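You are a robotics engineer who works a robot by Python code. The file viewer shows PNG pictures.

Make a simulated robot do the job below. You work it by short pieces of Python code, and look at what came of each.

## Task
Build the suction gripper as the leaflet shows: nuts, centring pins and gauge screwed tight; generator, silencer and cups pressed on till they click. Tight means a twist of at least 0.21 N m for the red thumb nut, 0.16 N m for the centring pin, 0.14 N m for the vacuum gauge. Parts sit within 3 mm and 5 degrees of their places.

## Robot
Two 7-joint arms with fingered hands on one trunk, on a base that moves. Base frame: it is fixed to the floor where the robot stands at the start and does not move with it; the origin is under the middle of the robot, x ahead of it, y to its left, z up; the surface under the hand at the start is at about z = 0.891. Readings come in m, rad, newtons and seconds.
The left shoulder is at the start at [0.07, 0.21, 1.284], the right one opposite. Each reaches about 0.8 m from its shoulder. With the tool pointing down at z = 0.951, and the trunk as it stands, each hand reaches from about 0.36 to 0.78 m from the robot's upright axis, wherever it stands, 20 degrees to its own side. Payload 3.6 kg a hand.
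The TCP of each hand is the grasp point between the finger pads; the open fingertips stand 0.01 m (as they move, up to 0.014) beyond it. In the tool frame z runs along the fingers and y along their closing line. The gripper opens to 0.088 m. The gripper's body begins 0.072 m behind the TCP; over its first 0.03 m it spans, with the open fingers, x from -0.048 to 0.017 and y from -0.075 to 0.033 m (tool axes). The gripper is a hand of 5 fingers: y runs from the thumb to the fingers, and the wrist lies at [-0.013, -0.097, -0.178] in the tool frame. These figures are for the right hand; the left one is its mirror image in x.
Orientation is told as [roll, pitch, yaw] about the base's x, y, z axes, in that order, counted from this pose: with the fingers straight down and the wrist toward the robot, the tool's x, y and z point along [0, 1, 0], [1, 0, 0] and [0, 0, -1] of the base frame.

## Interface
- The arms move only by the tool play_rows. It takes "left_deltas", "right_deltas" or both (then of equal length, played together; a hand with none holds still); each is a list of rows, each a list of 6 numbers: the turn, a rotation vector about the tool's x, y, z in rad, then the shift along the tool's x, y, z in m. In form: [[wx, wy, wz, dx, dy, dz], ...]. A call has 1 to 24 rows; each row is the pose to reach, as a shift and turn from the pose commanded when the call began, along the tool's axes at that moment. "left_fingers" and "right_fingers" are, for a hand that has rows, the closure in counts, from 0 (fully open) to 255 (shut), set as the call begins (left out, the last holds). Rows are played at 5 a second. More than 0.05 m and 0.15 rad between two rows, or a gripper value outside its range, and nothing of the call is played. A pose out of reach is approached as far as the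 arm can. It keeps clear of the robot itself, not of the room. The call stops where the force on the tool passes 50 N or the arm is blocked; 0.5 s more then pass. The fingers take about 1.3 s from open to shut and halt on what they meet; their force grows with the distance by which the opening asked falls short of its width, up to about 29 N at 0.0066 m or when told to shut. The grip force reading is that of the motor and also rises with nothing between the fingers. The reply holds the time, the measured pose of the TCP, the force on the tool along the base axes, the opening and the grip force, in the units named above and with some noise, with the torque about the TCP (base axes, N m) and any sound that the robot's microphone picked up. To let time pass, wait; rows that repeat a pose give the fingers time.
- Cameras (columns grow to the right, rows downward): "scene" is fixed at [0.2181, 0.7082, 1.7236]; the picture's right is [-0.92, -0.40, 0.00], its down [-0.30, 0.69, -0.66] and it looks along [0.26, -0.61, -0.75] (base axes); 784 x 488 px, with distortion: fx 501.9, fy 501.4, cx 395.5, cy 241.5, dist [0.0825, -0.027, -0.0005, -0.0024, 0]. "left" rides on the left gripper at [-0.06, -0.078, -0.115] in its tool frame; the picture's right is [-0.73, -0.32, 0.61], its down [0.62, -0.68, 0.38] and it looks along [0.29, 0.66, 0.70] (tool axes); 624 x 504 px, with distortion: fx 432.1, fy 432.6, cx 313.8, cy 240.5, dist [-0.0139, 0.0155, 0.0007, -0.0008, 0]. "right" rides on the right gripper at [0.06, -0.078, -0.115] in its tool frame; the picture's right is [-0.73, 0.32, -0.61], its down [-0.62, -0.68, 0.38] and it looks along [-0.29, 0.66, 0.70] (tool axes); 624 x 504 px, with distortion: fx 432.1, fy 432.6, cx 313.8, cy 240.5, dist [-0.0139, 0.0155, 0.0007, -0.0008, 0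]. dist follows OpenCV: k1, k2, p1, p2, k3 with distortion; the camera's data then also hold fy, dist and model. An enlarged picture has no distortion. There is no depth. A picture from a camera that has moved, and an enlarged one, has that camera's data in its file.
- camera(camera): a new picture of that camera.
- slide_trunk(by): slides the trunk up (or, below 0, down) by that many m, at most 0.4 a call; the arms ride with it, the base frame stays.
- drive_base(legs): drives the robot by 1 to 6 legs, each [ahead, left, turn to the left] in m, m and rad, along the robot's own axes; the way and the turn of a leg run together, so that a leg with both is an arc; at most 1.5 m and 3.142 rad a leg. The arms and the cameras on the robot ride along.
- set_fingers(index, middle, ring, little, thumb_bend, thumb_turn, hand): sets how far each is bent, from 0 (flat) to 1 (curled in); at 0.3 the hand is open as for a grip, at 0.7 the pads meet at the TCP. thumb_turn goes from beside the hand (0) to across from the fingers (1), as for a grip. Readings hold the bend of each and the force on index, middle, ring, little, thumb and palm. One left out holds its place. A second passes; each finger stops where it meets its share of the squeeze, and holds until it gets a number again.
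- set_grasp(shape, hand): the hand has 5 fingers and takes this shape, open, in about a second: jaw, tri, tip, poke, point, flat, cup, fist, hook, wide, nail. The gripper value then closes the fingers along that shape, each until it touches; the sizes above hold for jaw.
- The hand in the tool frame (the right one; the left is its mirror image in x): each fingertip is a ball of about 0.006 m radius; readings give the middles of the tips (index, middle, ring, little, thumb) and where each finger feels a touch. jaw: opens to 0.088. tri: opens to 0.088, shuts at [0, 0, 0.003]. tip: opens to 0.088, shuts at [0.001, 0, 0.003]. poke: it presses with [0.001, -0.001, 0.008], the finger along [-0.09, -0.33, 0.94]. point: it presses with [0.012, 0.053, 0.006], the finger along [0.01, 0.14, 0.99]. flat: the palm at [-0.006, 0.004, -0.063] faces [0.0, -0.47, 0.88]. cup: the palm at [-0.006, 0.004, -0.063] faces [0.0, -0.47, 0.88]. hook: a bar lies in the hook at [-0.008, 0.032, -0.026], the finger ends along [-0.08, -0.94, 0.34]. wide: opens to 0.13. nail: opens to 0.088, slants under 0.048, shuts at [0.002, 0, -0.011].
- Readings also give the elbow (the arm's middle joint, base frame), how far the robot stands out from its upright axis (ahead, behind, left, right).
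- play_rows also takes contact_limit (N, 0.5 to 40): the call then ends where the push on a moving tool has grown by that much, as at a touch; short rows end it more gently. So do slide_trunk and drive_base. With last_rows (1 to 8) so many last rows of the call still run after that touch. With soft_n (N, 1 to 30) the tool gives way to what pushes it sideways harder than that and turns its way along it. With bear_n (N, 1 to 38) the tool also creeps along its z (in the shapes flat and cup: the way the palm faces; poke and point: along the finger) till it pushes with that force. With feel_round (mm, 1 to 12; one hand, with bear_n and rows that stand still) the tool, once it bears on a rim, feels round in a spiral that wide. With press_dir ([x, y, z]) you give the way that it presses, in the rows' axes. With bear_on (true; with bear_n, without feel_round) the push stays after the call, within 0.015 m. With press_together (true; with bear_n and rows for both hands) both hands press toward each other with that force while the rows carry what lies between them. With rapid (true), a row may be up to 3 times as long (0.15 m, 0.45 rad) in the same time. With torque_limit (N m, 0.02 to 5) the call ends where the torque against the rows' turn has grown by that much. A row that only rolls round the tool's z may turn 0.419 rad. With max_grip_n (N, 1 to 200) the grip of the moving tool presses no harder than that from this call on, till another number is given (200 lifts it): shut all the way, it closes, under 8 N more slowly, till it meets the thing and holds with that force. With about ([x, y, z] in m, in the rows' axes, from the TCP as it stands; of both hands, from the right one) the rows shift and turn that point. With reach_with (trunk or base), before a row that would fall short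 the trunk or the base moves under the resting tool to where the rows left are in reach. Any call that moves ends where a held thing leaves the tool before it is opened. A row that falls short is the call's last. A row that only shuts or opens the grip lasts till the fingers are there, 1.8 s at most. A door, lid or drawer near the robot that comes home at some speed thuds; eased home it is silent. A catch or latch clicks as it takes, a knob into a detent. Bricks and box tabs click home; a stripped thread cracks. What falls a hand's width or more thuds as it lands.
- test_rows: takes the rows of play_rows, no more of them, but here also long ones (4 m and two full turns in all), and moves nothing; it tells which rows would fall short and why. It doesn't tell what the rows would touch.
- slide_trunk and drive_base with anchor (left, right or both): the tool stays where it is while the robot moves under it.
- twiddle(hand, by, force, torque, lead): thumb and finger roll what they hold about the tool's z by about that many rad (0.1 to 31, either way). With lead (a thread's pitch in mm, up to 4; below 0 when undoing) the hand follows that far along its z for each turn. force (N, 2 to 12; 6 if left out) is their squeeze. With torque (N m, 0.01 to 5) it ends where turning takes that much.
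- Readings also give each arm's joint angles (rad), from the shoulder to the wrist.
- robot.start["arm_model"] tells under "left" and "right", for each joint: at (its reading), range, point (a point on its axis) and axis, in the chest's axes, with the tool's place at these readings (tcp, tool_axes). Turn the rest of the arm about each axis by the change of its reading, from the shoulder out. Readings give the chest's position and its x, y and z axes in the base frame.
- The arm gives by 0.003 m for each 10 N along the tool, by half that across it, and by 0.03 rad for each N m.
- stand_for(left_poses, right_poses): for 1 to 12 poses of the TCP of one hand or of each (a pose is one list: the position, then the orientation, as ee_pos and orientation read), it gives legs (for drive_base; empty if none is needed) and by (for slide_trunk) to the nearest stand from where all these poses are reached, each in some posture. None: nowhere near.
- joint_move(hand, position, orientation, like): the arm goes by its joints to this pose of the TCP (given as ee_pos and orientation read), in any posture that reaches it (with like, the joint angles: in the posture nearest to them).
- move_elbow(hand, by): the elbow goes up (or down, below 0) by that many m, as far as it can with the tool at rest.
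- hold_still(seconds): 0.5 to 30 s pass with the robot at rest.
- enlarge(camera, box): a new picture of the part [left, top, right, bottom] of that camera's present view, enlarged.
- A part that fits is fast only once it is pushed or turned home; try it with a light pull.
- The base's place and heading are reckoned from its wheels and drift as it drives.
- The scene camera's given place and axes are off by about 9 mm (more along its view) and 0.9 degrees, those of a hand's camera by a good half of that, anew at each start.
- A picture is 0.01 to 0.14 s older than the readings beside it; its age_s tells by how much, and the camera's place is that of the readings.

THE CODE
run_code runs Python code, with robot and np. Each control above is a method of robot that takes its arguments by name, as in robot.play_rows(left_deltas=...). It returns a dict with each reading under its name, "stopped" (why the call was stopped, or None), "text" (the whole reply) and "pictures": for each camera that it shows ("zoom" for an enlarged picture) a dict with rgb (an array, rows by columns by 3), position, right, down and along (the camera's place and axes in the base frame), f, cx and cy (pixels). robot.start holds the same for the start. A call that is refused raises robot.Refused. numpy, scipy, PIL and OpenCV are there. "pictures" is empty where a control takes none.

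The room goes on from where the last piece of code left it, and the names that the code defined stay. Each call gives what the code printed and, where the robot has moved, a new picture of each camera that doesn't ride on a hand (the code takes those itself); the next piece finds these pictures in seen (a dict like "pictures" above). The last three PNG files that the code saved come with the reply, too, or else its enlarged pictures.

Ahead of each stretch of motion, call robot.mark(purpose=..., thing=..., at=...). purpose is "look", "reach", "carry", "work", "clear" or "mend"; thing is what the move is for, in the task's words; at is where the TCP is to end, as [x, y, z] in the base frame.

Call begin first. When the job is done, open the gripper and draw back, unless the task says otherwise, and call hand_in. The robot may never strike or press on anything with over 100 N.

Request:
begin()

```text
The code runs in /workdir/runs/start0.
t: 0.0
left_ee_pos: [0.405, -0.0735, 1.2675]
left_orientation: [0.002, 0.001, 0.0]
left_ft_force: [0.3, 0.2, -0.6]
left_wrist_torque: [-0.01, 0.02, -0.03]
left_opening: 0.0877
left_grasp_force: 0.2
left_shape: jaw
left_bend: [0.3, 0.3, 0.3, 0.3, 0.3, 0.97]
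left_finger forces: [0.0, 0.1, 0.0, 0.0, 0.0, 0.0]
left_fingertips: [[-0.0045, 0.0492, 0.0023], [0.0089, 0.0501, 0.0024], [0.0229, 0.0505, -0.0003], [0.0353, 0.0481, -0.0156], [0.0002, -0.0503, 0.0003]]
left_joint angles: [2.334, 0.159, -1.719, 1.915, 1.637, -1.41, 1.744]
left_elbow: [0.294, 0.2288, 1.4932]
right_ee_pos: [0.3603, -0.4411, 1.2063]
right_orientation: [0.002, 0.003, 0.003]
right_ft_force: [-0.3, -0.6, -0.6]
right_wrist_torque: [0.0, 0.0, 0.05]
right_opening: 0.0876
right_grasp_force: 0.1
right_shape: jaw
right_bend: [0.3, 0.3, 0.3, 0.3, 0.3, 0.97]
right_finger forces: [0.0, 0.0, 0.0, 0.0, 0.0, 0.1]
right_fingertips: [[0.0049, 0.0493, 0.002], [-0.0086, 0.05, 0.0033], [-0.0224, 0.0491, 0.0], [-0.0363, 0.0481, -0.0159], [-0.0004, -0.0506, 0.0012]]
right_joint angles: [-1.107, 1.248, 1.59, 2.192, 1.529, -1.412, 0.3]
right_elbow: [0.0049, -0.5132, 1.2531]
trunk travel left (down, up): [-0.82, 0.12]
robot x, y, heading: [0.0021, 0.0018, 0.001]
stands out: [0.469, 0.267, 0.288, 0.571]
chest position: [0.0029, -0.0019, 1.2844]
chest axes: [[1.0, 0.0, -0.0016], [0.0, 1.0, 0.0018], [0.0016, -0.0018, 1.0]]
at 0 s; pictures: scene
```

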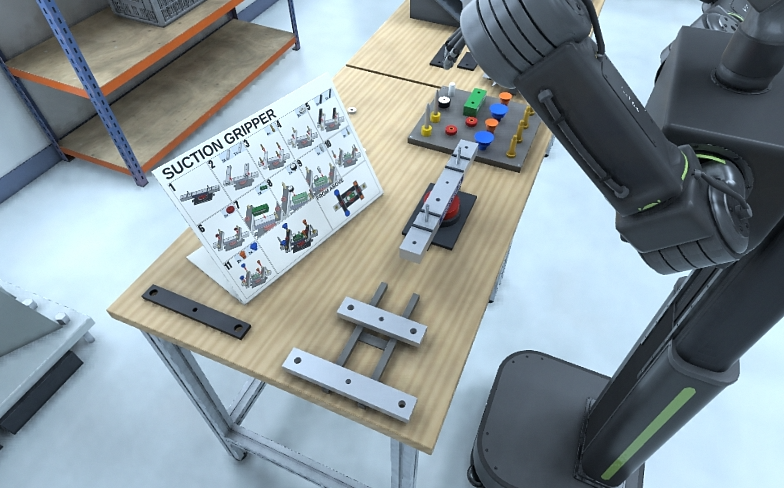

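```python
from PIL import Image
import cv2
print(robot.start.keys())
print(robot.start['arm_model'])
def save(p,name):
    Image.fromarray(p['rgb']).save(name)
def zoom(cam,box,name=None):
    r=robot.enlarge(camera=cam,box=box)
    p=r['pictures']['zoom']
    if name: save(p,name)
    return p
p=zoom('scene',[140,65,400,310],'leaf.png')
print(p['rgb'].shape,{k:v for k,v in p.items() if k!='rgb'})
for c in ['left','right']:
    r=robot.camera(camera=c); save(r['pictures'][c],c+'.png')
```

```text
dict_keys(['stopped', 'text', 't', 'left_ee_pos', 'left_orientation', 'left_ft_force', 'left_wrist_torque', 'left_opening', 'left_grasp_force', 'left_shape', 'left_bend', 'left_finger forces', 'left_fingertips', 'left_joint angles', 'left_elbow', 'right_ee_pos', 'right_orientation', 'right_ft_force', 'right_wrist_torque', 'right_opening', 'right_grasp_force', 'right_shape', 'right_bend', 'right_finger forces', 'right_fingertips', 'right_joint angles', 'right_elbow', 'trunk travel left (down, up)', 'robot x, y, heading', 'stands out', 'chest position', 'chest axes', 'pictures', 'arm_model'])
{'left': {'at': [2.33403, 0.1583, -1.71863, 1.91445, 1.63747, -1.41023, 1.74271], 'range': [[-1.15192, 2.96706], [-0.40143, 2.56563], [-2.56563, 2.56563], [0.03491, 2.51327], [-2.86234, 2.86234], [-1.41372, 1.41372], [-3.00197, 3.00197]], 'point': [[0.0679, 0.1446, 0.0], [0.0679, 0.2126, -0.0001], [0.1335, 0.2272, 0.0628], [0.2927, 0.2329, 0.2096], [0.3108, 0.137, 0.2073], [0.3032, -0.0557, 0.1623], [0.3364, -0.0558, 0.1184]], 'axis': [[0.0, -1.0, 0.0018], [-0.6924, 0.0013, 0.7215], [-0.7125, -0.1589, -0.6834], [0.6681, 0.1441, -0.73], [0.0381, 0.9731, 0.227], [-0.786, 0.1695, -0.5946], [-0.6031, 0.0018, 0.7977]], 'slides': [False, False, False, False, False, False, False], 'tcp': [0.4004, -0.0688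, -0.0154], 'tool_axes': [[-0.0002, 1.0, -0.0024], [1.0, 0.0002, 0.0016], [0.0016, -0.0024, -1.0]]}, 'right': {'at': [-1.10636, 1.24721, 1.59017, 2.19213, 1.52856, -1.41249, 0.30072], 'range': [[-1.15192, 2.96706], [-0.40143, 2.56563], [-2.56563, 2.56563], [0.03491, 2.51327], [-2.86234, 2.86234], [-1.41372, 1.41372], [-3.00197, 3.00197]], 'point': [[0.0679, -0.1401, 0.0005], [0.0679, -0.208, 0.0006], [0.0418, -0.2953, -0.0124], [0.0052, -0.5082, -0.0298], [0.0916, -0.5086, 0.0157], [0.2593, -0.4503, 0.1034], [0.2925, -0.4503, 0.0596]], 'axis': [[0.0, -1.0, 0.0018], [-0.4494, 0.0016, 0.8933], [-0.284, -0.9484, -0.1412], [-0.4656, 0.0077, 0.8849], [0.8468, 0.2943, 0.443], [0.2371, -0.9545, 0.1808], [0.6037, -0.0011, -0.7972]], 'slides': [False, False, False, False, False, False, False], 'tcp': [0.3565, -0.438, -0.0742], 'tool_axes': [[-0.001, 1.0, -0.0021], [1.0, 0.001, 0.0023], [0.0023, -0.0021, -1.0]]}}
(488, 784, 3) {'position': array([0.2181, 0.7082, 1.7236]), 'right': array([-0.9187, -0.395 ,  0.    ]), 'down': array([-0.2966,  0.6898, -0.6604]), 'along': array([ 0.2609, -0.6067, -0.7509]), 'f': 1007.2, 'cx': 637.9, 'cy': 350.9, 'age_s': 0.03}
at 0 s; pictures: leaf.png, left.png, right.png
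```

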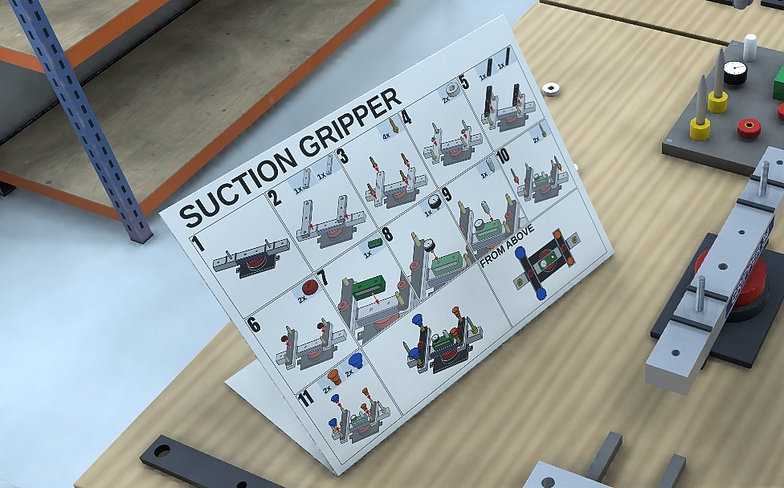

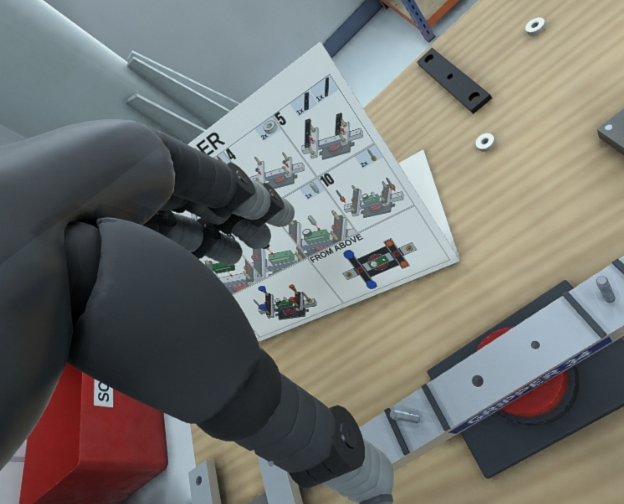

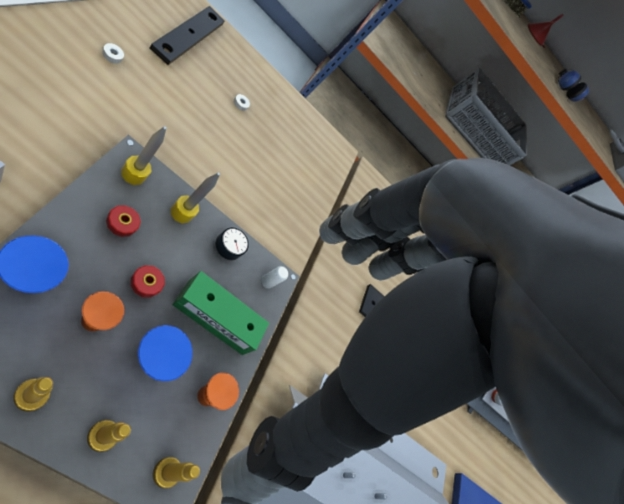

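```python
z1=zoom('scene',[160,140,290,221],'a.png')
z2=zoom('scene',[245,80,375,161],'b.png')
z3=zoom('scene',[190,190,320,271],'c.png')
```

```text
at 0 s; pictures: a.png, b.png, c.png
```

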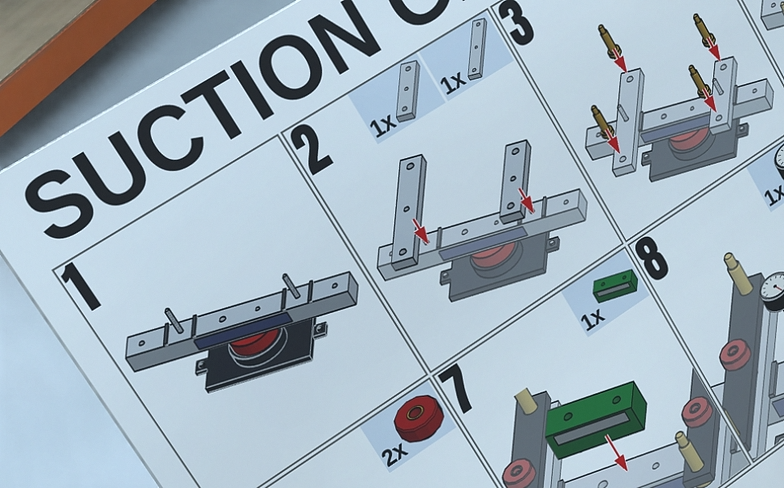

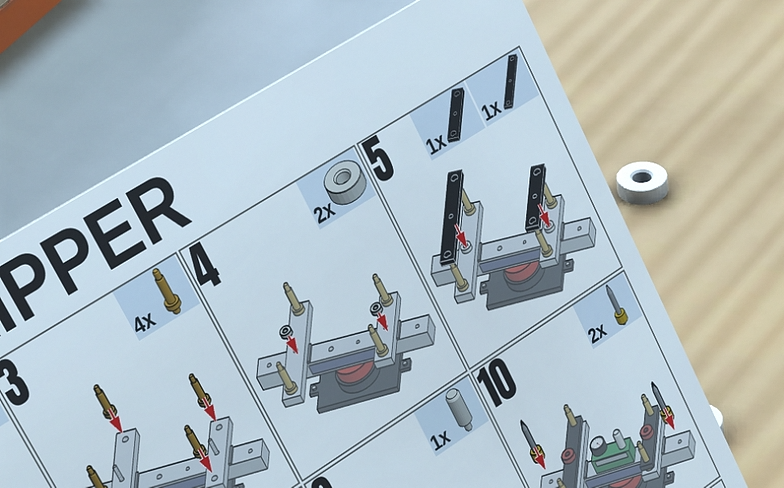

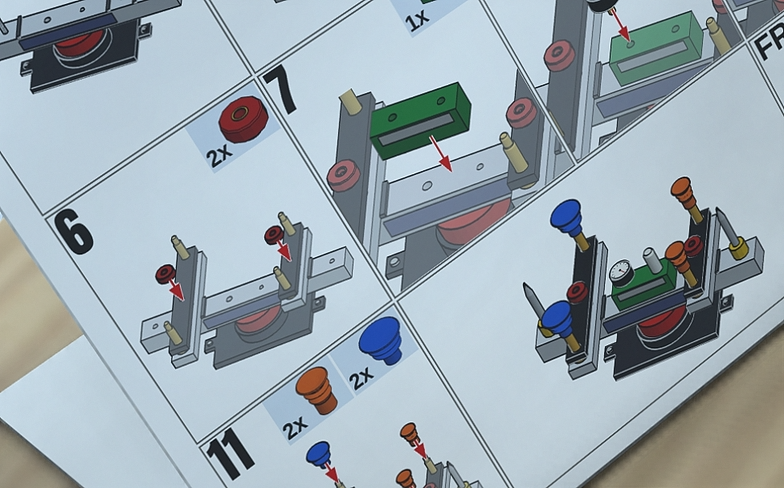

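```python
z4=zoom('scene',[260,140,390,221],'a.png')
z5=zoom('scene',[210,230,340,311],'b.png')
z6=zoom('left',[300,160,450,300],'c.png')
```

```text
at 0 s; pictures: a.png, b.png, c.png
```

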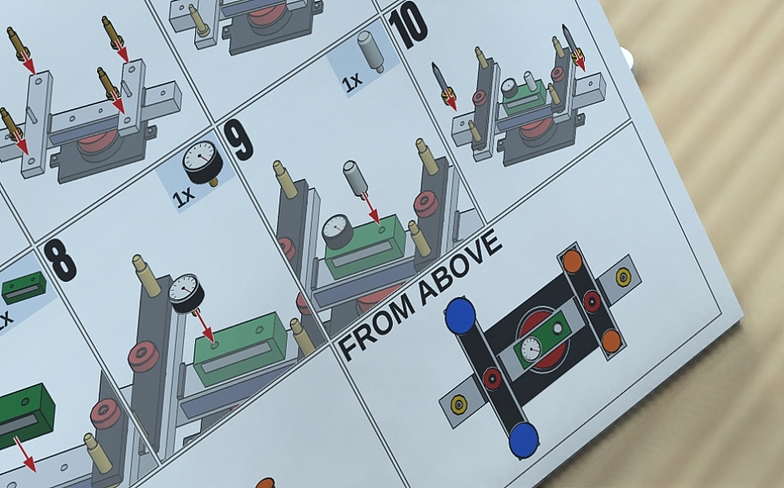

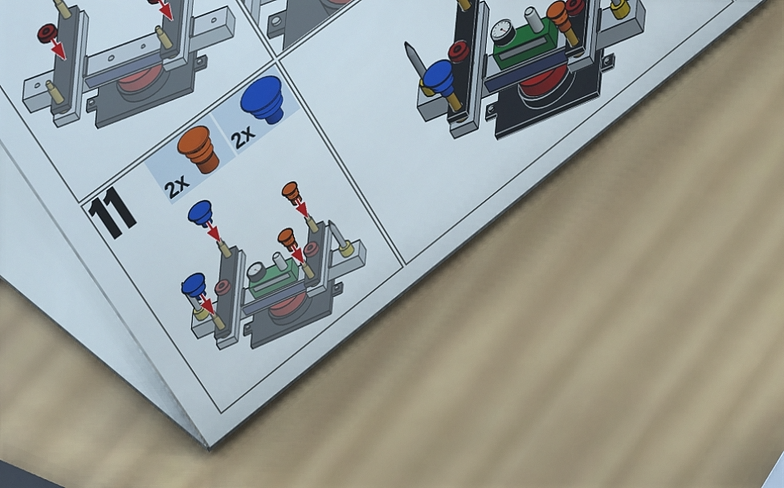

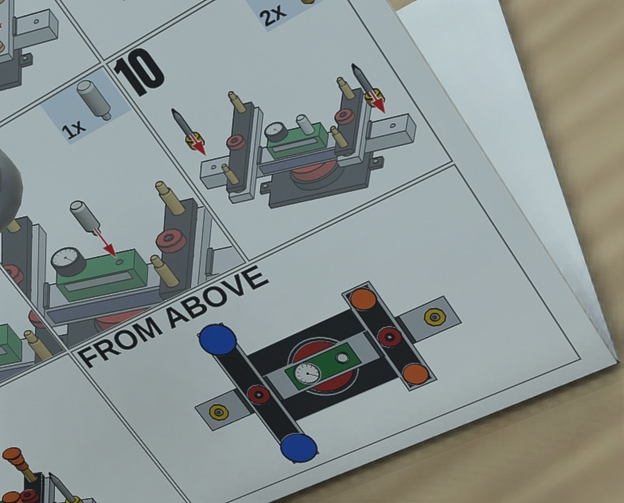

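```python
zA=zoom('scene',[375,135,535,265],'a.png')
zB=zoom('scene',[400,70,560,180],'b.png')
zC=zoom('scene',[265,270,445,430],'c.png')
```

```text
at 0 s; pictures: a.png, b.png, c.png
```

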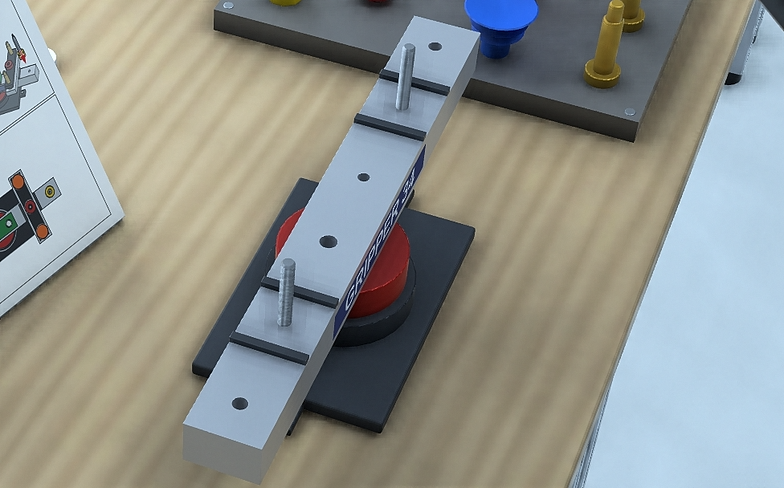

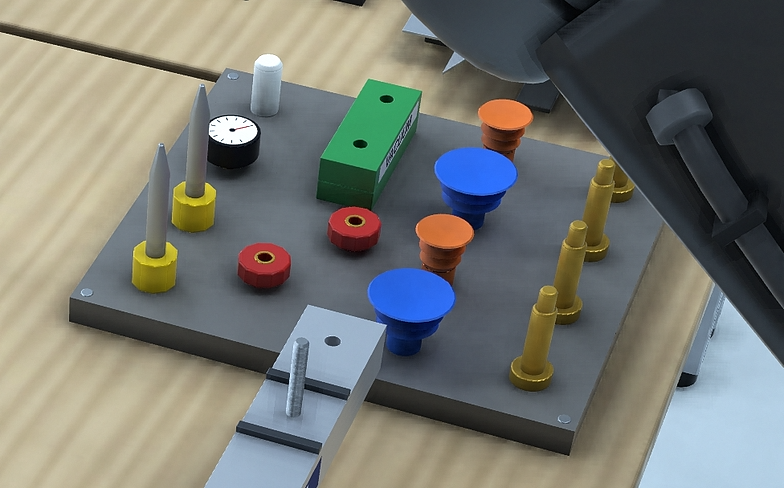

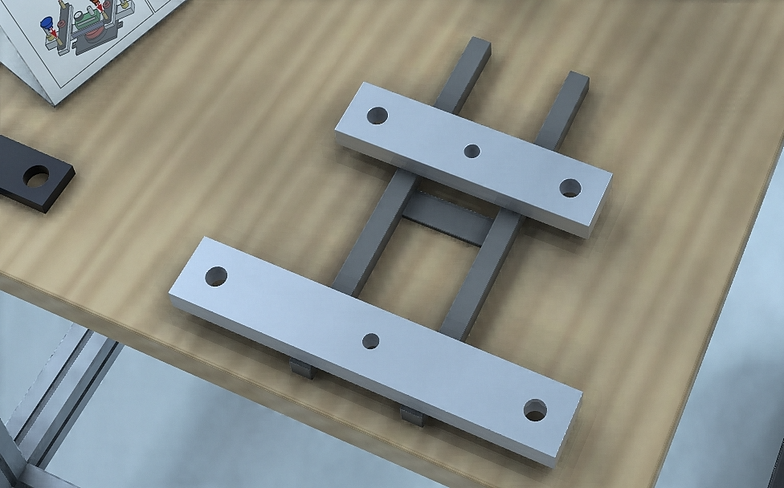

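```python
import pickle, os
from scipy.spatial.transform import Rotation as Rot
np.set_printoptions(precision=4,suppress=True,linewidth=150)
S0=robot.start['pictures']['scene']
print({k:v for k,v in S0.items() if k!='rgb'})
L0=robot.camera(camera='left')['pictures']['left']; R0=robot.camera(camera='right')['pictures']['right']
print({k:v for k,v in L0.items() if k!='rgb'})
print({k:v for k,v in R0.items() if k!='rgb'})
def ray(p,u,v):
    if 'dist' in p and p['dist'] is not None:
        K=np.array([[p['f'],0,p['cx']],[0,p.get('fy',p['f']),p['cy']],[0,0,1]])
        x,y=cv2.undistortPoints(np.array([[[u,v]]],float),K,np.array(p['dist'],float))[0,0]
    else:
        x=(u-p['cx'])/p['f']; y=(v-p['cy'])/p['f']
    d=x*np.array(p['right'])+y*np.array(p['down'])+np.array(p['along'])
    return np.array(p['position']),d/np.linalg.norm(d)
def onz(p,u,v,z):
    o,d=ray(p,u,v); return o+d*(z-o[2])/d[2]
def proj(p,X):
    X=np.atleast_2d(X)-np.array(p['position'])
    c=np.stack([X@np.array(p['right']),X@np.array(p['down']),X@np.array(p['along'])],1)
    if 'dist' in p and p['dist'] is not None:
        K=np.array([[p['f'],0,p['cx']],[0,p.get('fy',p['f']),p['cy']],[0,0,1]])
        return cv2.projectPoints(c,np.zeros(3),np.zeros(3),K,np.array(p['dist'],float))[0][:,0]
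    return np.stack([p['f']*c[:,0]/c[:,2]+p['cx'],p['f']*c[:,1]/c[:,2]+p['cy']],1)
def tri(obs):
    A=np.zeros((3,3));b=np.zeros(3)
    for p,u,v in obs:
        o,d=ray(p,u,v);M=np.eye(3)-np.outer(d,d);A+=M;b+=M@o
    X=np.linalg.solve(A,b)
    return X,[np.linalg.norm(np.cross(X-ray(p,u,v)[0],ray(p,u,v)[1])) for p,u,v in obs]
print('beam holes',tri([(zA,328,241),(L0,477,381)]),tri([(zA,363,177),(L0,535,345)]))
print('washer',tri([(z2,642,177),(L0,535,25),(R0,242,101)]))
print('nuts',tri([(zB,264,257),(R0,125,219)]),tri([(zB,355,220),(R0,149,280)]))
print('gen',tri([(zB,360,143),(R0,210,297)]),tri([(zB,386,99),(R0,250,327)]))
for n,(u,v) in dict(l1=(216,276),lm=(370,341),l2=(535,409),s1=(377,115),sm=(471,151),s2=(569,187)).items(): print(n,onz(zC,u,v,0.92))
for uv in [(153,293),(194,310),(238,328)]: print(onz(S0,*uv,0.897))
for uv in [(435,56),(450,76),(475,95),(485,141),(535,25)]: print(onz(L0,*uv,0.897))
# leaflet mosaic
src=np.float32([[53,268],[520,47],[721,315],[221,411]])
def toS(p,uv): 
    o,d=ray(p,*uv); return d
C=[toS(z1,(53,268)),toS(z2,(520,47)),toS(z4,(721,315)),toS(z5,(221,411))]
W,H=2000,1200
out=np.zeros((H+40,W+40,3),np.uint8)
for z in [p,z5,z4,z2,z1,z3]:
    uv=proj(z,np.array(z['position'])+np.array(C))
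    Hm=cv2.getPerspectiveTransform(np.float32(uv),np.float32([[20,20],[W+20,20],[W+20,H+20],[20,H+20]]))
    w=cv2.warpPerspective(z['rgb'],Hm,(W+40,H+40),flags=cv2.INTER_CUBIC)
    m=cv2.warpPerspective(np.ones(z['rgb'].shape[:2],np.uint8),Hm,(W+40,H+40),flags=cv2.INTER_NEAREST)
    m=cv2.erode(m,np.ones((7,7)))>0
    out[m]=w[m]
Image.fromarray(out).save('leaf.png')
```

```text
{'position': array([0.2181, 0.7082, 1.7236]), 'right': array([-0.9187, -0.395 ,  0.    ]), 'down': array([-0.2966,  0.6898, -0.6604]), 'along': array([ 0.2609, -0.6067, -0.7509]), 'f': 501.9, 'cx': 395.5, 'cy': 241.5, 'fy': 501.4, 'dist': array([ 0.0825, -0.027 , -0.0005, -0.0024,  0.    ]), 'model': 'radial', 'age_s': 0.03}
{'position': array([ 0.3265, -0.1322,  1.3826]), 'right': array([-0.3234, -0.7258, -0.6071]), 'down': array([-0.6824,  0.6234, -0.3817]), 'along': array([ 0.6555,  0.2908, -0.6969]), 'f': 432.1, 'cx': 313.8, 'cy': 240.5, 'fy': 432.6, 'dist': array([-0.0139,  0.0155,  0.0007, -0.0008,  0.    ]), 'model': 'radial', 'age_s': 0.02}
{'position': array([ 0.2825, -0.381 ,  1.3214]), 'right': array([ 0.3245, -0.7279,  0.6041]), 'down': array([-0.6808, -0.623 , -0.385 ]), 'along': array([ 0.6566, -0.2864, -0.6977]), 'f': 432.1, 'cx': 313.8, 'cy': 240.5, 'fy': 432.6, 'dist': array([-0.0139,  0.0155,  0.0007, -0.0008,  0.    ]), 'model': 'radial', 'age_s': 0.045}
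beam holes (array([ 0.4457, -0.0469,  0.9719]), [np.float64(0.0021413301374209), np.float64(0.0021413301374211048)]) (array([ 0.4454, -0.1066,  0.9715]), [np.float64(0.0019898929230937326), np.float64(0.0019898929230937478)])
washer (array([ 0.8092, -0.3608,  0.9001]), [np.float64(0.0027490068151594196), np.float64(0.005632538520699845), np.float64(0.008246930016692737)])
nuts (array([ 0.5148, -0.3548,  0.9267]), [np.float64(0.0022744583952061053), np.float64(0.002274458395206336)]) (array([ 0.4763, -0.4079,  0.9292]), [np.float64(0.00200460964375596), np.float64(0.0020046096437557493)])
gen (array([ 0.4921, -0.463 ,  0.9443]), [np.float64(0.00249824815777091), np.float64(0.0024982481577707862)]) (array([ 0.4913, -0.514 ,  0.9451]), [np.float64(0.0026563351910766694), np.float64(0.002656335191076505)])
l1 [0.5453 0.3815 0.92  ]
lm [0.4462 0.3823 0.92  ]
l2 [0.3467 0.3823 0.92  ]
s1 [0.5101 0.2464 0.92  ]
sm [0.4457 0.2472 0.92  ]
s2 [0.3814 0.2471 0.92  ]
[0.8912 0.354  0.897 ]
[0.7928 0.356  0.897 ]
[0.692  0.3574 0.897 ]
[ 0.917  -0.2567  0.897 ]
[ 0.858  -0.2478  0.897 ]
[ 0.7934 -0.2492  0.897 ]
[ 0.7174 -0.2132  0.897 ]
[ 0.8196 -0.3666  0.897 ]
at 0 s; pictures: none, as the robot has not moved
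```

View /workdir/runs/start0/leaf.png

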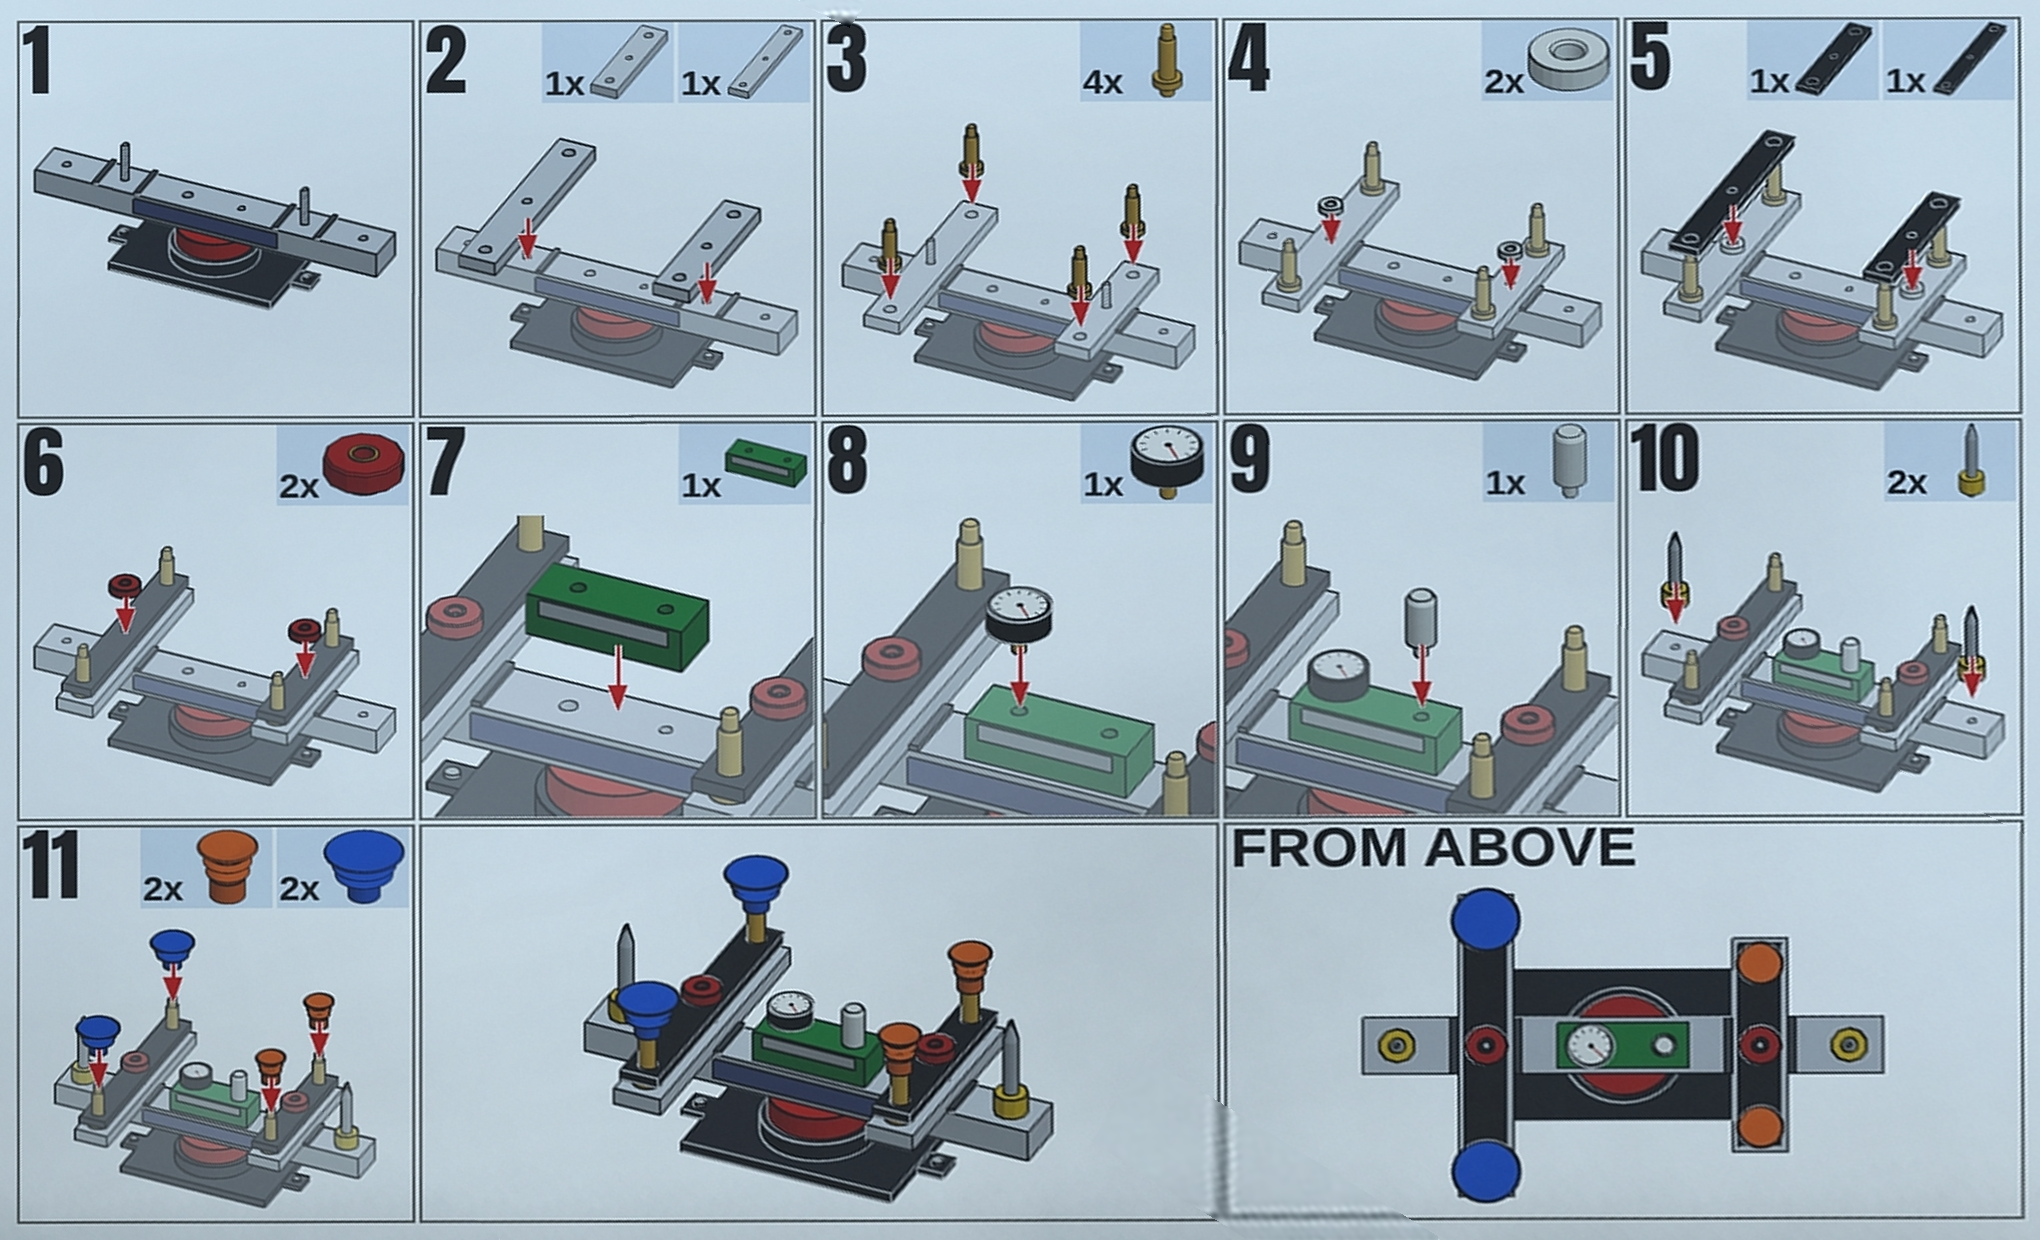

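```python
rs=[robot.camera(camera='left') for i in range(12)]
print(rs[0].keys())
for k in ['left_ee_pos','left_orientation','right_ee_pos','right_orientation','left_ft_force','left_wrist_torque']:
    a=np.array([r[k] for r in rs]); print(k,a.mean(0),a.std(0))
a=np.array([r['left_fingertips'] for r in rs]); print(a.mean(0),a.std(0).mean())
for k in ['position','right','along']:
    a=np.array([r['pictures']['left'][k] for r in rs]); print(k,a.mean(0),a.std(0))
print(rs[-1]['t'])
zoom('left',[190,160,320,265],'a.png');zoom('right',[300,180,430,285],'b.png');q=zoom('right',[190,400,320,504],'c.png')
```

```text
dict_keys(['stopped', 'text', 'taken', 'pictures'])
Traceback (most recent call last):
  File "code6", line 5, in <module>
    a=np.array([r[k] for r in rs]); print(k,a.mean(0),a.std(0))
                ~^^^
KeyError: 'left_ee_pos'
at 0 s; pictures: none, as the robot has not moved
```

```python
print(rs[0]['text'],rs[0]['taken'])
for k in ['position','right','along']:
    a=np.array([r['pictures']['left'][k] for r in rs]); print(k,a.mean(0),a.std(0))
zoom('left',[190,160,320,265],'a.png');zoom('right',[300,180,430,285],'b.png');q=zoom('right',[190,400,320,504],'c.png')
print([m for m in dir(robot) if not m.startswith('_')])
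```

```text
taken 
position [ 0.3265 -0.1322  1.3826] [0. 0. 0.]
right [-0.3234 -0.7258 -0.6071] [0. 0. 0.]
along [ 0.6555  0.2908 -0.6969] [0. 0. 0.]
['Refused', 'start']
at 0 s; pictures: a.png, b.png, c.png
```

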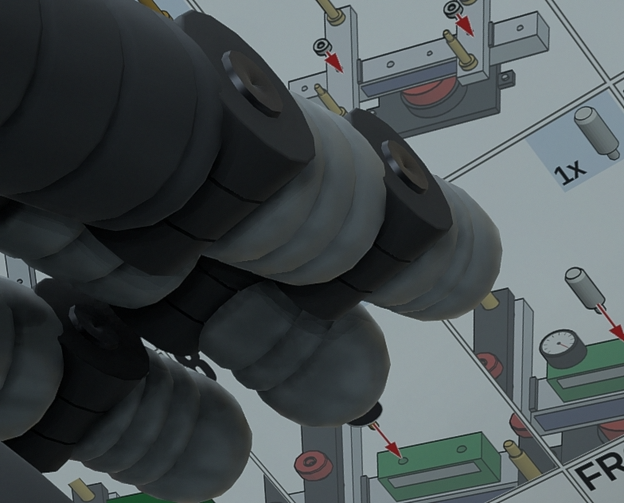

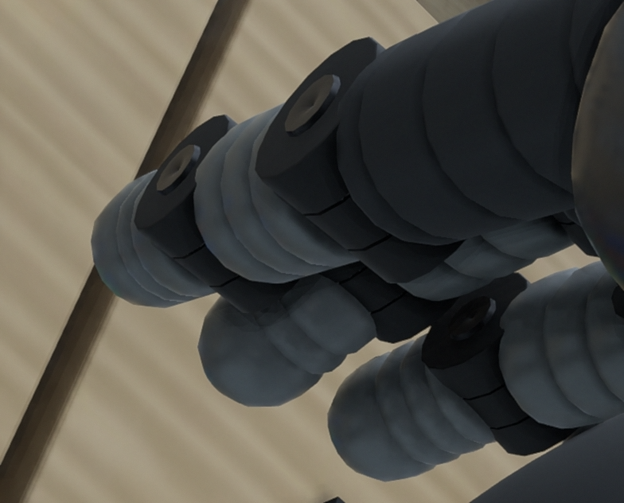

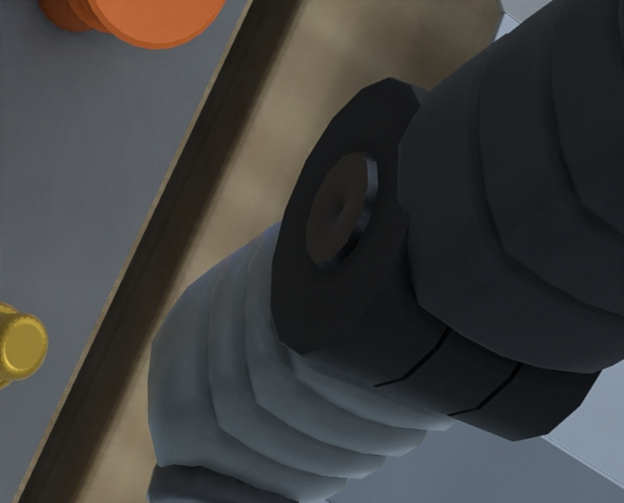

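```python
R_REF=np.array([[0,1,0],[1,0,0],[0,0,-1.]]).T
def o2R(o): return Rot.from_euler('xyz',o).as_matrix()@R_REF
def R2o(R): return Rot.from_matrix(R@R_REF.T).as_euler('xyz')
st=robot.start
def camR(p): return np.array([p['right'],p['down'],p['along']]).T
for h,P in [('left',L0),('right',R0)]:
    R=o2R(st[h+'_orientation']); t=np.array(st[h+'_ee_pos'])
    print(h,R.T@(P['position']-t)); print((R.T@camR(P)).T)
ims=[]
for h,boxes in [('left',[[190,160,320,265],[304,400,434,504]]),('right',[[300,180,430,285],[190,400,320,504]])]:
    R=o2R(st[h+'_orientation']); t=np.array(st[h+'_ee_pos'])
    row=[]
    for b in boxes:
        z=zoom(h,b); im=np.clip(z['rgb']*1.6,0,255).astype(np.uint8).copy()
        for f in st[h+'_fingertips']:
            X=t+R@np.array(f); u=proj(z,X)[0]; r=0.006*z['f']/np.linalg.norm(X-z['position'])
            cv2.circle(im,tuple(int(a) for a in u),int(r),(255,0,0),1)
        row.append(im)
    ims.append(np.hstack(row))
Image.fromarray(np.vstack(ims)).save('a.png')
```

```text
left [-0.0585 -0.0786 -0.1151]
[[-0.727  -0.3228  0.606 ]
 [ 0.6226 -0.682   0.3836]
 [ 0.2894  0.6562  0.6968]]
right [ 0.0606 -0.078  -0.1147]
[[-0.7277  0.3205 -0.6065]
 [-0.6217 -0.6815  0.3858]
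 [-0.2898  0.6578  0.6952]]
at 0 s; pictures: a.png
```

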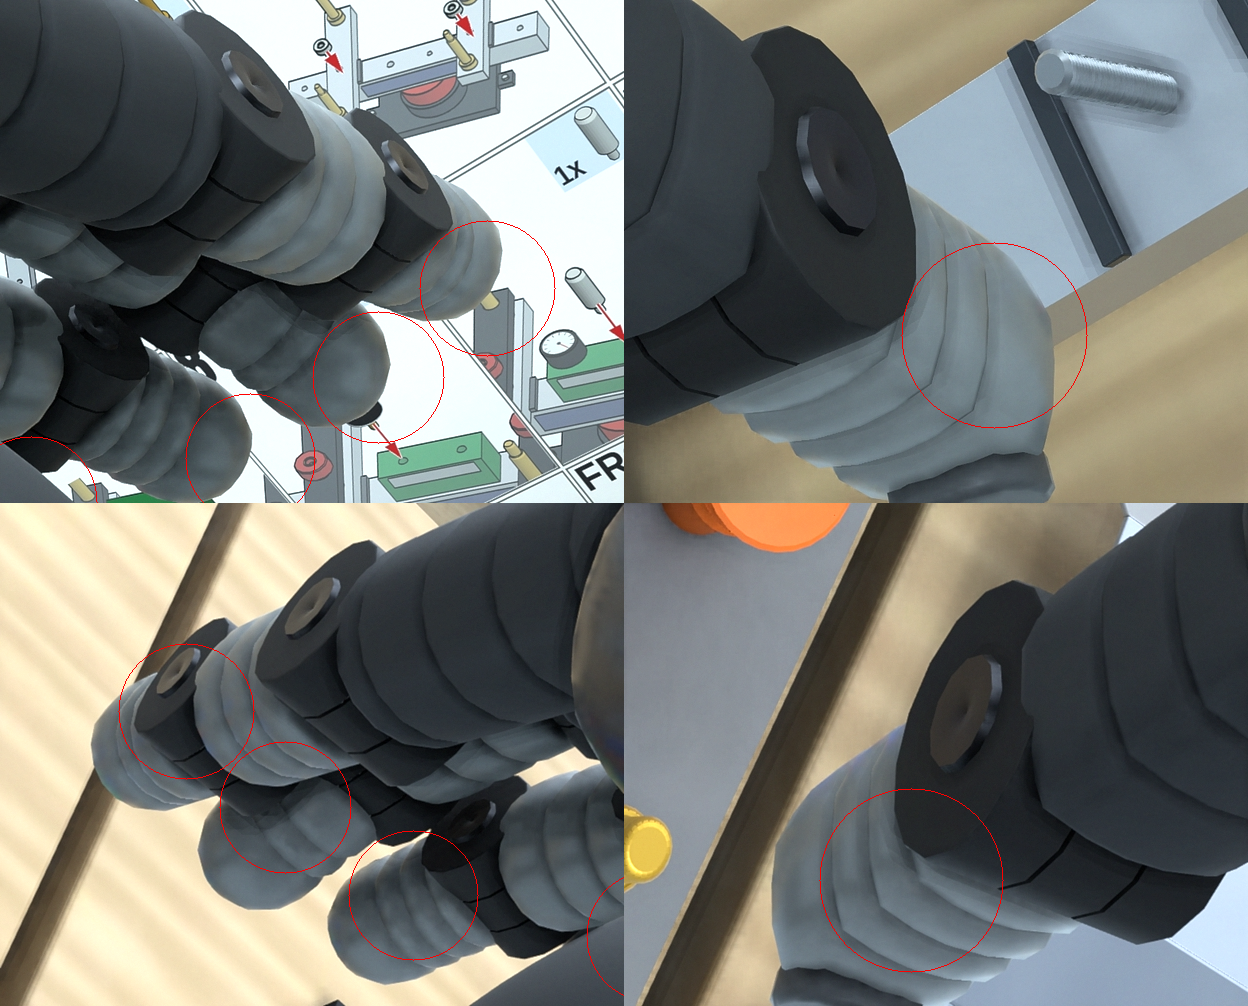

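```python
def sf(**k):
    try:
        r=robot.stand_for(**k); print(r['text'])
    except robot.Refused as e: print('ref',e)
h=np.pi/2
sf(left_poses=[[0.793,0.356,0.895,0,0,-h]])
sf(left_poses=[[0.793,0.356,0.895,0,0,h]])
sf(right_poses=[[0.858,-0.248,0.895,0,0,h]])
sf(right_poses=[[0.81,-0.36,0.895,0,0,0],[0.717,-0.213,0.895,0,0,0]])
sf(left_poses=[[0.446,0.382,0.92,0,0,-h],[0.446,0.247,0.92,0,0,-h],[0.446,0.023,0.98,0,0,-h],[0.446,-0.177,0.98,0,0,-h],[0.446,-0.177,1.05,0,0,-h]])
sf(right_poses=[[0.346,0.023,1.02,0,0,h],[0.546,0.023,1.02,0,0,h],[0.38,-0.177,1.02,0,0,h],[0.446,0.083,1.0,0,0,h]])
sf(right_poses=[[0.346,0.023,1.02,0,0,0],[0.546,0.023,1.02,0,0,0],[0.38,-0.177,1.02,0,0,0],[0.446,0.083,1.0,0,0,0]])
for uv in [(432,452),(107,310),(549,135),(347,66)]: print('table',onz(S0,*uv,0.891))
for uv in [(505,355),(480,440),(560,355)]: print('base',onz(S0,*uv,0.25),onz(S0,*uv,0.15))
for uv in [(243,304),(383,195),(186,257)]: print('leaflet foot',onz(S0,*uv,0.891))
print('leaf top',tri([(p,504,15),(L0,321,42)]))
zoom('scene',[340,240,740,488],'a.png');zoom('scene',[100,250,280,360],'b.png');q=zoom('left',[400,0,570,160],'c.png')
```

```text
legs: [[0.3, 0.075, 0.0]]
by: -0.1
legs: [[0.3, 0.0, 0.0]]
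by: 0.0
legs: [[0.225, -0.15, 0.0], [0.0, 0.0, 0.524]]
by: -0.2
legs: [[0.225, -0.075, 0.0]]
by: 0.0
legs: [[0.075, 0.0, 0.0]]
by: 0.0
legs: [[0.075, 0.0, 0.0]]
by: 0.0
legs: [[0.0, 0.075, 0.0]]
by: 0.1
table [0.2763 0.4244 0.891 ]
table [0.9476 0.4164 0.891 ]
table [ 0.2789 -0.4776  0.891 ]
table [ 0.9372 -0.5796  0.891 ]
base [ 0.2096 -0.172   0.25  ] [ 0.2091 -0.2317  0.15  ]
base [0.2062 0.1199 0.25  ] [0.2054 0.08   0.15  ]
base [ 0.0477 -0.2432  0.25  ] [ 0.0362 -0.3078  0.15  ]
leaflet foot [0.7187 0.3054 0.891 ]
leaflet foot [ 0.5938 -0.0895  0.891 ]
leaflet foot [0.8975 0.251  0.891 ]
leaf top (array([ 0.737 , -0.1353,  1.1545]), [np.float64(0.0016630281465272083), np.float64(0.001663028146527119)])
at 0 s; pictures: scene, a.png, b.png, c.png
```

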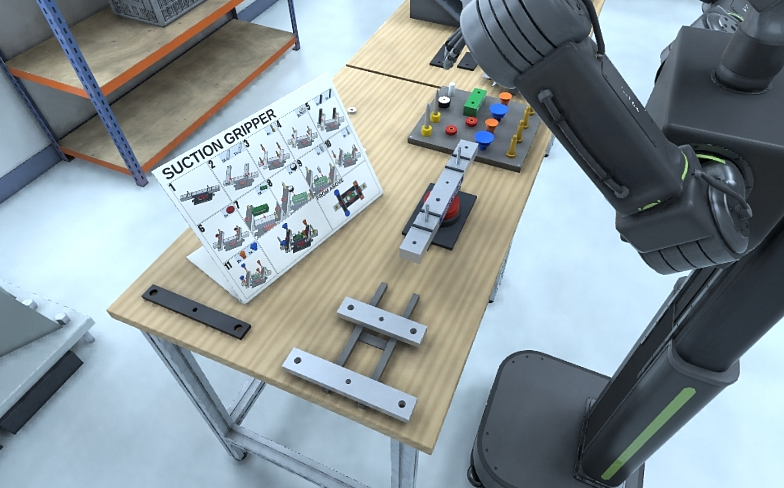

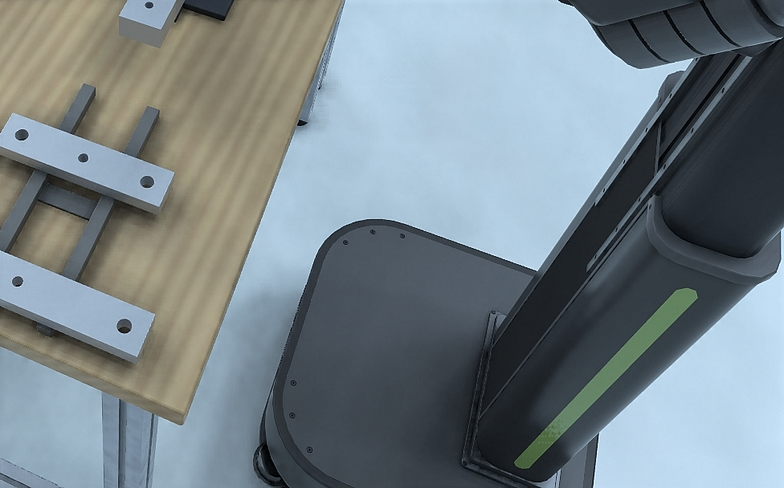

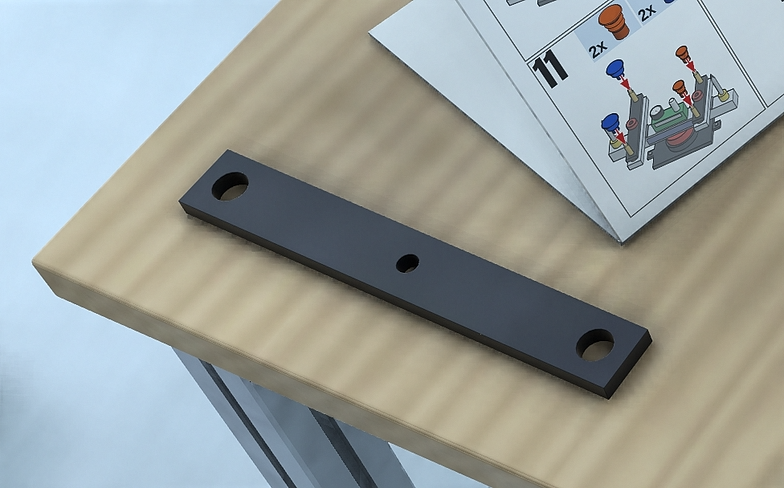

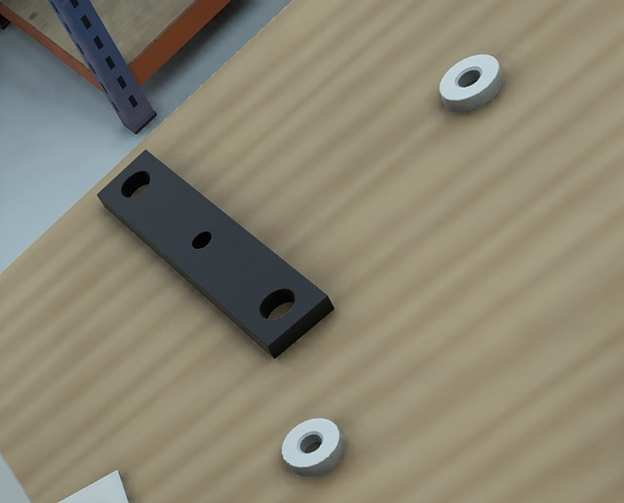

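```python
import time
from scipy.optimize import least_squares
AM=robot.start['arm_model']
def fk(h,q,pts=False):
    m=AM[h]; R=np.eye(3); t=np.zeros(3); P=[]; A=[]
    for i in range(7):
        a=np.array(m['axis'][i]); a=a/np.linalg.norm(a); pt=np.array(m['point'][i])
        P.append(R@pt+t); A.append(R@a)
        th=q[i]-m['at'][i]; K=np.array([[0,-a[2],a[1]],[a[2],0,-a[0]],[-a[1],a[0],0]])
        Ri=np.eye(3)+np.sin(th)*K+(1-np.cos(th))*K@K; ti=pt-Ri@pt
        t=R@ti+t; R=R@Ri
    X=R@np.array(m['tcp'])+t; RR=R@np.array(m['tool_axes']).T
    return (X,RR,np.array(P),np.array(A)) if pts else (X,RR)
def ik(h,X,R,q0,chest=(0.003,-0.002,1.2844),head=0,margin=0.03):
    Rb=Rot.from_euler('z',head).as_matrix(); X=Rb.T@(np.array(X)-chest); R=Rb.T@R
    lo,hi=np.array(AM[h]['range']).T; lo=lo+margin; hi=hi-margin
    q0=np.clip(q0,lo+1e-4,hi-1e-4)
    def f(q):
        x,r=fk(h,q); return np.r_[x-X,0.3*Rot.from_matrix(r@R.T).as_rotvec(),1e-3*(q-q0)]
    def J(q):
        x,r,P,A=fk(h,q,True); return np.vstack([np.cross(A,x-P).T,0.3*A.T,1e-3*np.eye(7)])
    s=least_squares(f,q0,J,bounds=(lo,hi),max_nfev=60)
    return s.x,np.linalg.norm(s.fun[:6])
QR=np.array(st['right_joint angles']); QL=np.array([1.107,1.248,-1.59,2.192,-1.529,1.412,-0.3])
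print(fk('left',QL),fk('right',QR))
for sg in [[-1,1,-1,1,-1,1,-1],[-1,1,-1,1,-1,-1,-1],[-1,1,-1,1,1,-1,-1],[1,1,-1,1,-1,-1,-1]]:
    print(sg,fk('left',QR*sg)[0],R2o(fk('left',QR*sg)[1]))
```

```text
(array([ 0.2917,  0.2221, -0.334 ]), array([[-0.8427, -0.5274, -0.1081],
       [-0.324 ,  0.6573, -0.6805],
       [ 0.4299, -0.5384, -0.7247]])) (array([ 0.3567, -0.4378, -0.0743]), array([[-0.0025,  1.    ,  0.0018],
       [ 1.    ,  0.0025, -0.0023],
       [-0.0023,  0.0018, -1.    ]]))
[-1, 1, -1, 1, -1, 1, -1] [0.4535 0.2813 0.0278] [ 2.8672 -0.0833 -0.5726]
[-1, 1, -1, 1, -1, -1, -1] [ 0.2917  0.2221 -0.334 ] [0.5354 0.5686 2.247 ]
[-1, 1, -1, 1, 1, -1, -1] [0.4648 0.2163 0.0101] [-2.6609 -1.1288  2.0748]
[1, 1, -1, 1, -1, -1, -1] [-0.3335  0.2227  0.0211] [ 2.4682 -0.8376  1.7414]
at 0 s; pictures: none, as the robot has not moved
```

```python
rng=np.random.default_rng(0)
for sg in [[1,1,-1,1,-1,1,-1],[1,1,-1,1,-1,-1,-1],[1,1,-1,1,1,1,-1],[1,1,-1,1,1,-1,-1],[1,1,-1,1,-1,1,1]]:
    print(sg,fk('left',QR*sg)[0],R2o(fk('left',QR*sg)[1]))
def ikm(h,X,R,n=8,**k):
    lo,hi=np.array(AM[h]['range']).T; out=[]
    for i in range(n):
        q,e=ik(h,X,R,lo+(hi-lo)*(0.1+0.8*rng.random(7)),**k); out.append((e,q))
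    out.sort(key=lambda a:a[0]); return out
t0=time.time()
for hh,X,yaws in [('left',[0.446,0.382,0.92],[-90]),('left',[0.446,0.023,0.98],[-90]),('left',[0.446,-0.177,0.98],[-90]),('right',[0.346,0.023,1.02],[0,45,90]),('right',[0.546,0.023,1.02],[0,45,90]),('right',[0.446,0.083,0.99],[0,45,90]),('right',[0.446,-0.177,0.98],[90]),('right',[0.446,0.247,0.92],[90]),('right',[0.35,-0.45,0.95],[0,45,90]),('right',[0.57,-0.5,0.93],[0,45,90])]:
    for y in yaws:
        o=ikm(hh,X,o2R([0,0,np.radians(y)]))
        print(hh,X,y,'err %.4f'%o[0][0],sum(e<1e-3 for e,q in o),o[0][1].round(2))
print(time.time()-t0)
```

```text
[1, 1, -1, 1, -1, 1, -1] [-0.1409  0.2807 -0.3256] [ 0.4032  0.8018 -2.2494]
[1, 1, -1, 1, -1, -1, -1] [-0.3335  0.2227  0.0211] [ 2.4682 -0.8376  1.7414]
[1, 1, -1, 1, 1, 1, -1] [-0.3113  0.2798  0.0425] [-2.6042 -0.3067 -2.1255]
[1, 1, -1, 1, 1, -1, -1] [-0.1619  0.2157 -0.3239] [-0.38    0.3875  0.4138]
[1, 1, -1, 1, -1, 1, 1] [-0.1584  0.285  -0.3319] [ 0.4155  0.6055 -1.6736]
left [0.446, 0.382, 0.92] -90 err 0.0000 6 [ 1.7   0.19  2.45  1.33 -1.85 -1.38 -2.92]
left [0.446, 0.023, 0.98] -90 err 0.0000 4 [ 0.76  0.51 -0.92  1.8   1.28 -1.32 -0.61]
left [0.446, -0.177, 0.98] -90 err 0.0000 4 [ 1.91 -0.3  -2.51  1.36  0.26  0.29  1.75]
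right [0.346, 0.023, 1.02] 0 err 0.0000 1 [ 1.91  0.02 -2.14  2.3   0.95 -1.38  2.43]
right [0.346, 0.023, 1.02] 45 err 0.0000 4 [ 1.77  0.4  -2.1   2.37 -2.5   0.99 -1.58]
right [0.346, 0.023, 1.02] 90 err 0.0000 5 [ 1.86  0.45 -2.19  2.17  1.38 -0.38  0.19]
right [0.546, 0.023, 1.02] 0 err 0.0000 4 [ 1.68  0.22 -1.98  1.66  0.95 -1.16  1.69]
right [0.546, 0.023, 1.02] 45 err 0.0000 2 [ 0.8   0.22 -0.79  1.63  0.68 -1.38  0.11]
right [0.546, 0.023, 1.02] 90 err 0.0000 5 [ 1.7   0.28 -2.1   1.29 -0.68  0.7   2.1 ]
right [0.446, 0.083, 0.99] 0 err 0.0000 5 [ 1.59  0.05 -1.97  1.82  0.85 -1.38  1.98]
right [0.446, 0.083, 0.99] 45 err 0.0000 5 [ 0.8   0.25 -1.13  1.88  0.56 -1.37  0.52]
right [0.446, 0.083, 0.99] 90 err 0.0000 5 [ 1.32  0.34 -1.63  1.64  1.53 -0.83 -0.34]
right [0.446, -0.177, 0.98] 90 err 0.0000 4 [ 1.03  1.02 -1.28  1.82  1.78 -1.04 -0.96]
right [0.446, 0.247, 0.92] 90 err 0.0000 4 [ 0.76 -0.37 -0.9   0.92  0.79 -1.15 -0.7 ]
right [0.35, -0.45, 0.95] 0 err 0.0000 8 [-1.09  1.11  0.71  2.1   0.98 -0.7   0.31]
right [0.35, -0.45, 0.95] 45 err 0.0000 7 [ 1.52  1.76 -2.05  1.8  -1.    0.66  1.95]
right [0.35, -0.45, 0.95] 90 err 0.0000 4 [ 1.1   1.53 -1.6   1.53 -0.86  1.18  1.25]
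right [0.57, -0.5, 0.93] 0 err 0.0000 5 [ 1.12  1.16 -1.52  1.15  1.57 -0.52 -0.02]
right [0.57, -0.5, 0.93] 45 err 0.0000 4 [ 1.14  0.66  0.09  0.06 -2.29  1.3   1.48]
right [0.57, -0.5, 0.93] 90 err 0.0563 0 [ 1.42  0.73 -2.54  0.39 -0.02  1.38  0.88]
10.100308895111084
at 0 s; pictures: none, as the robot has not moved
```

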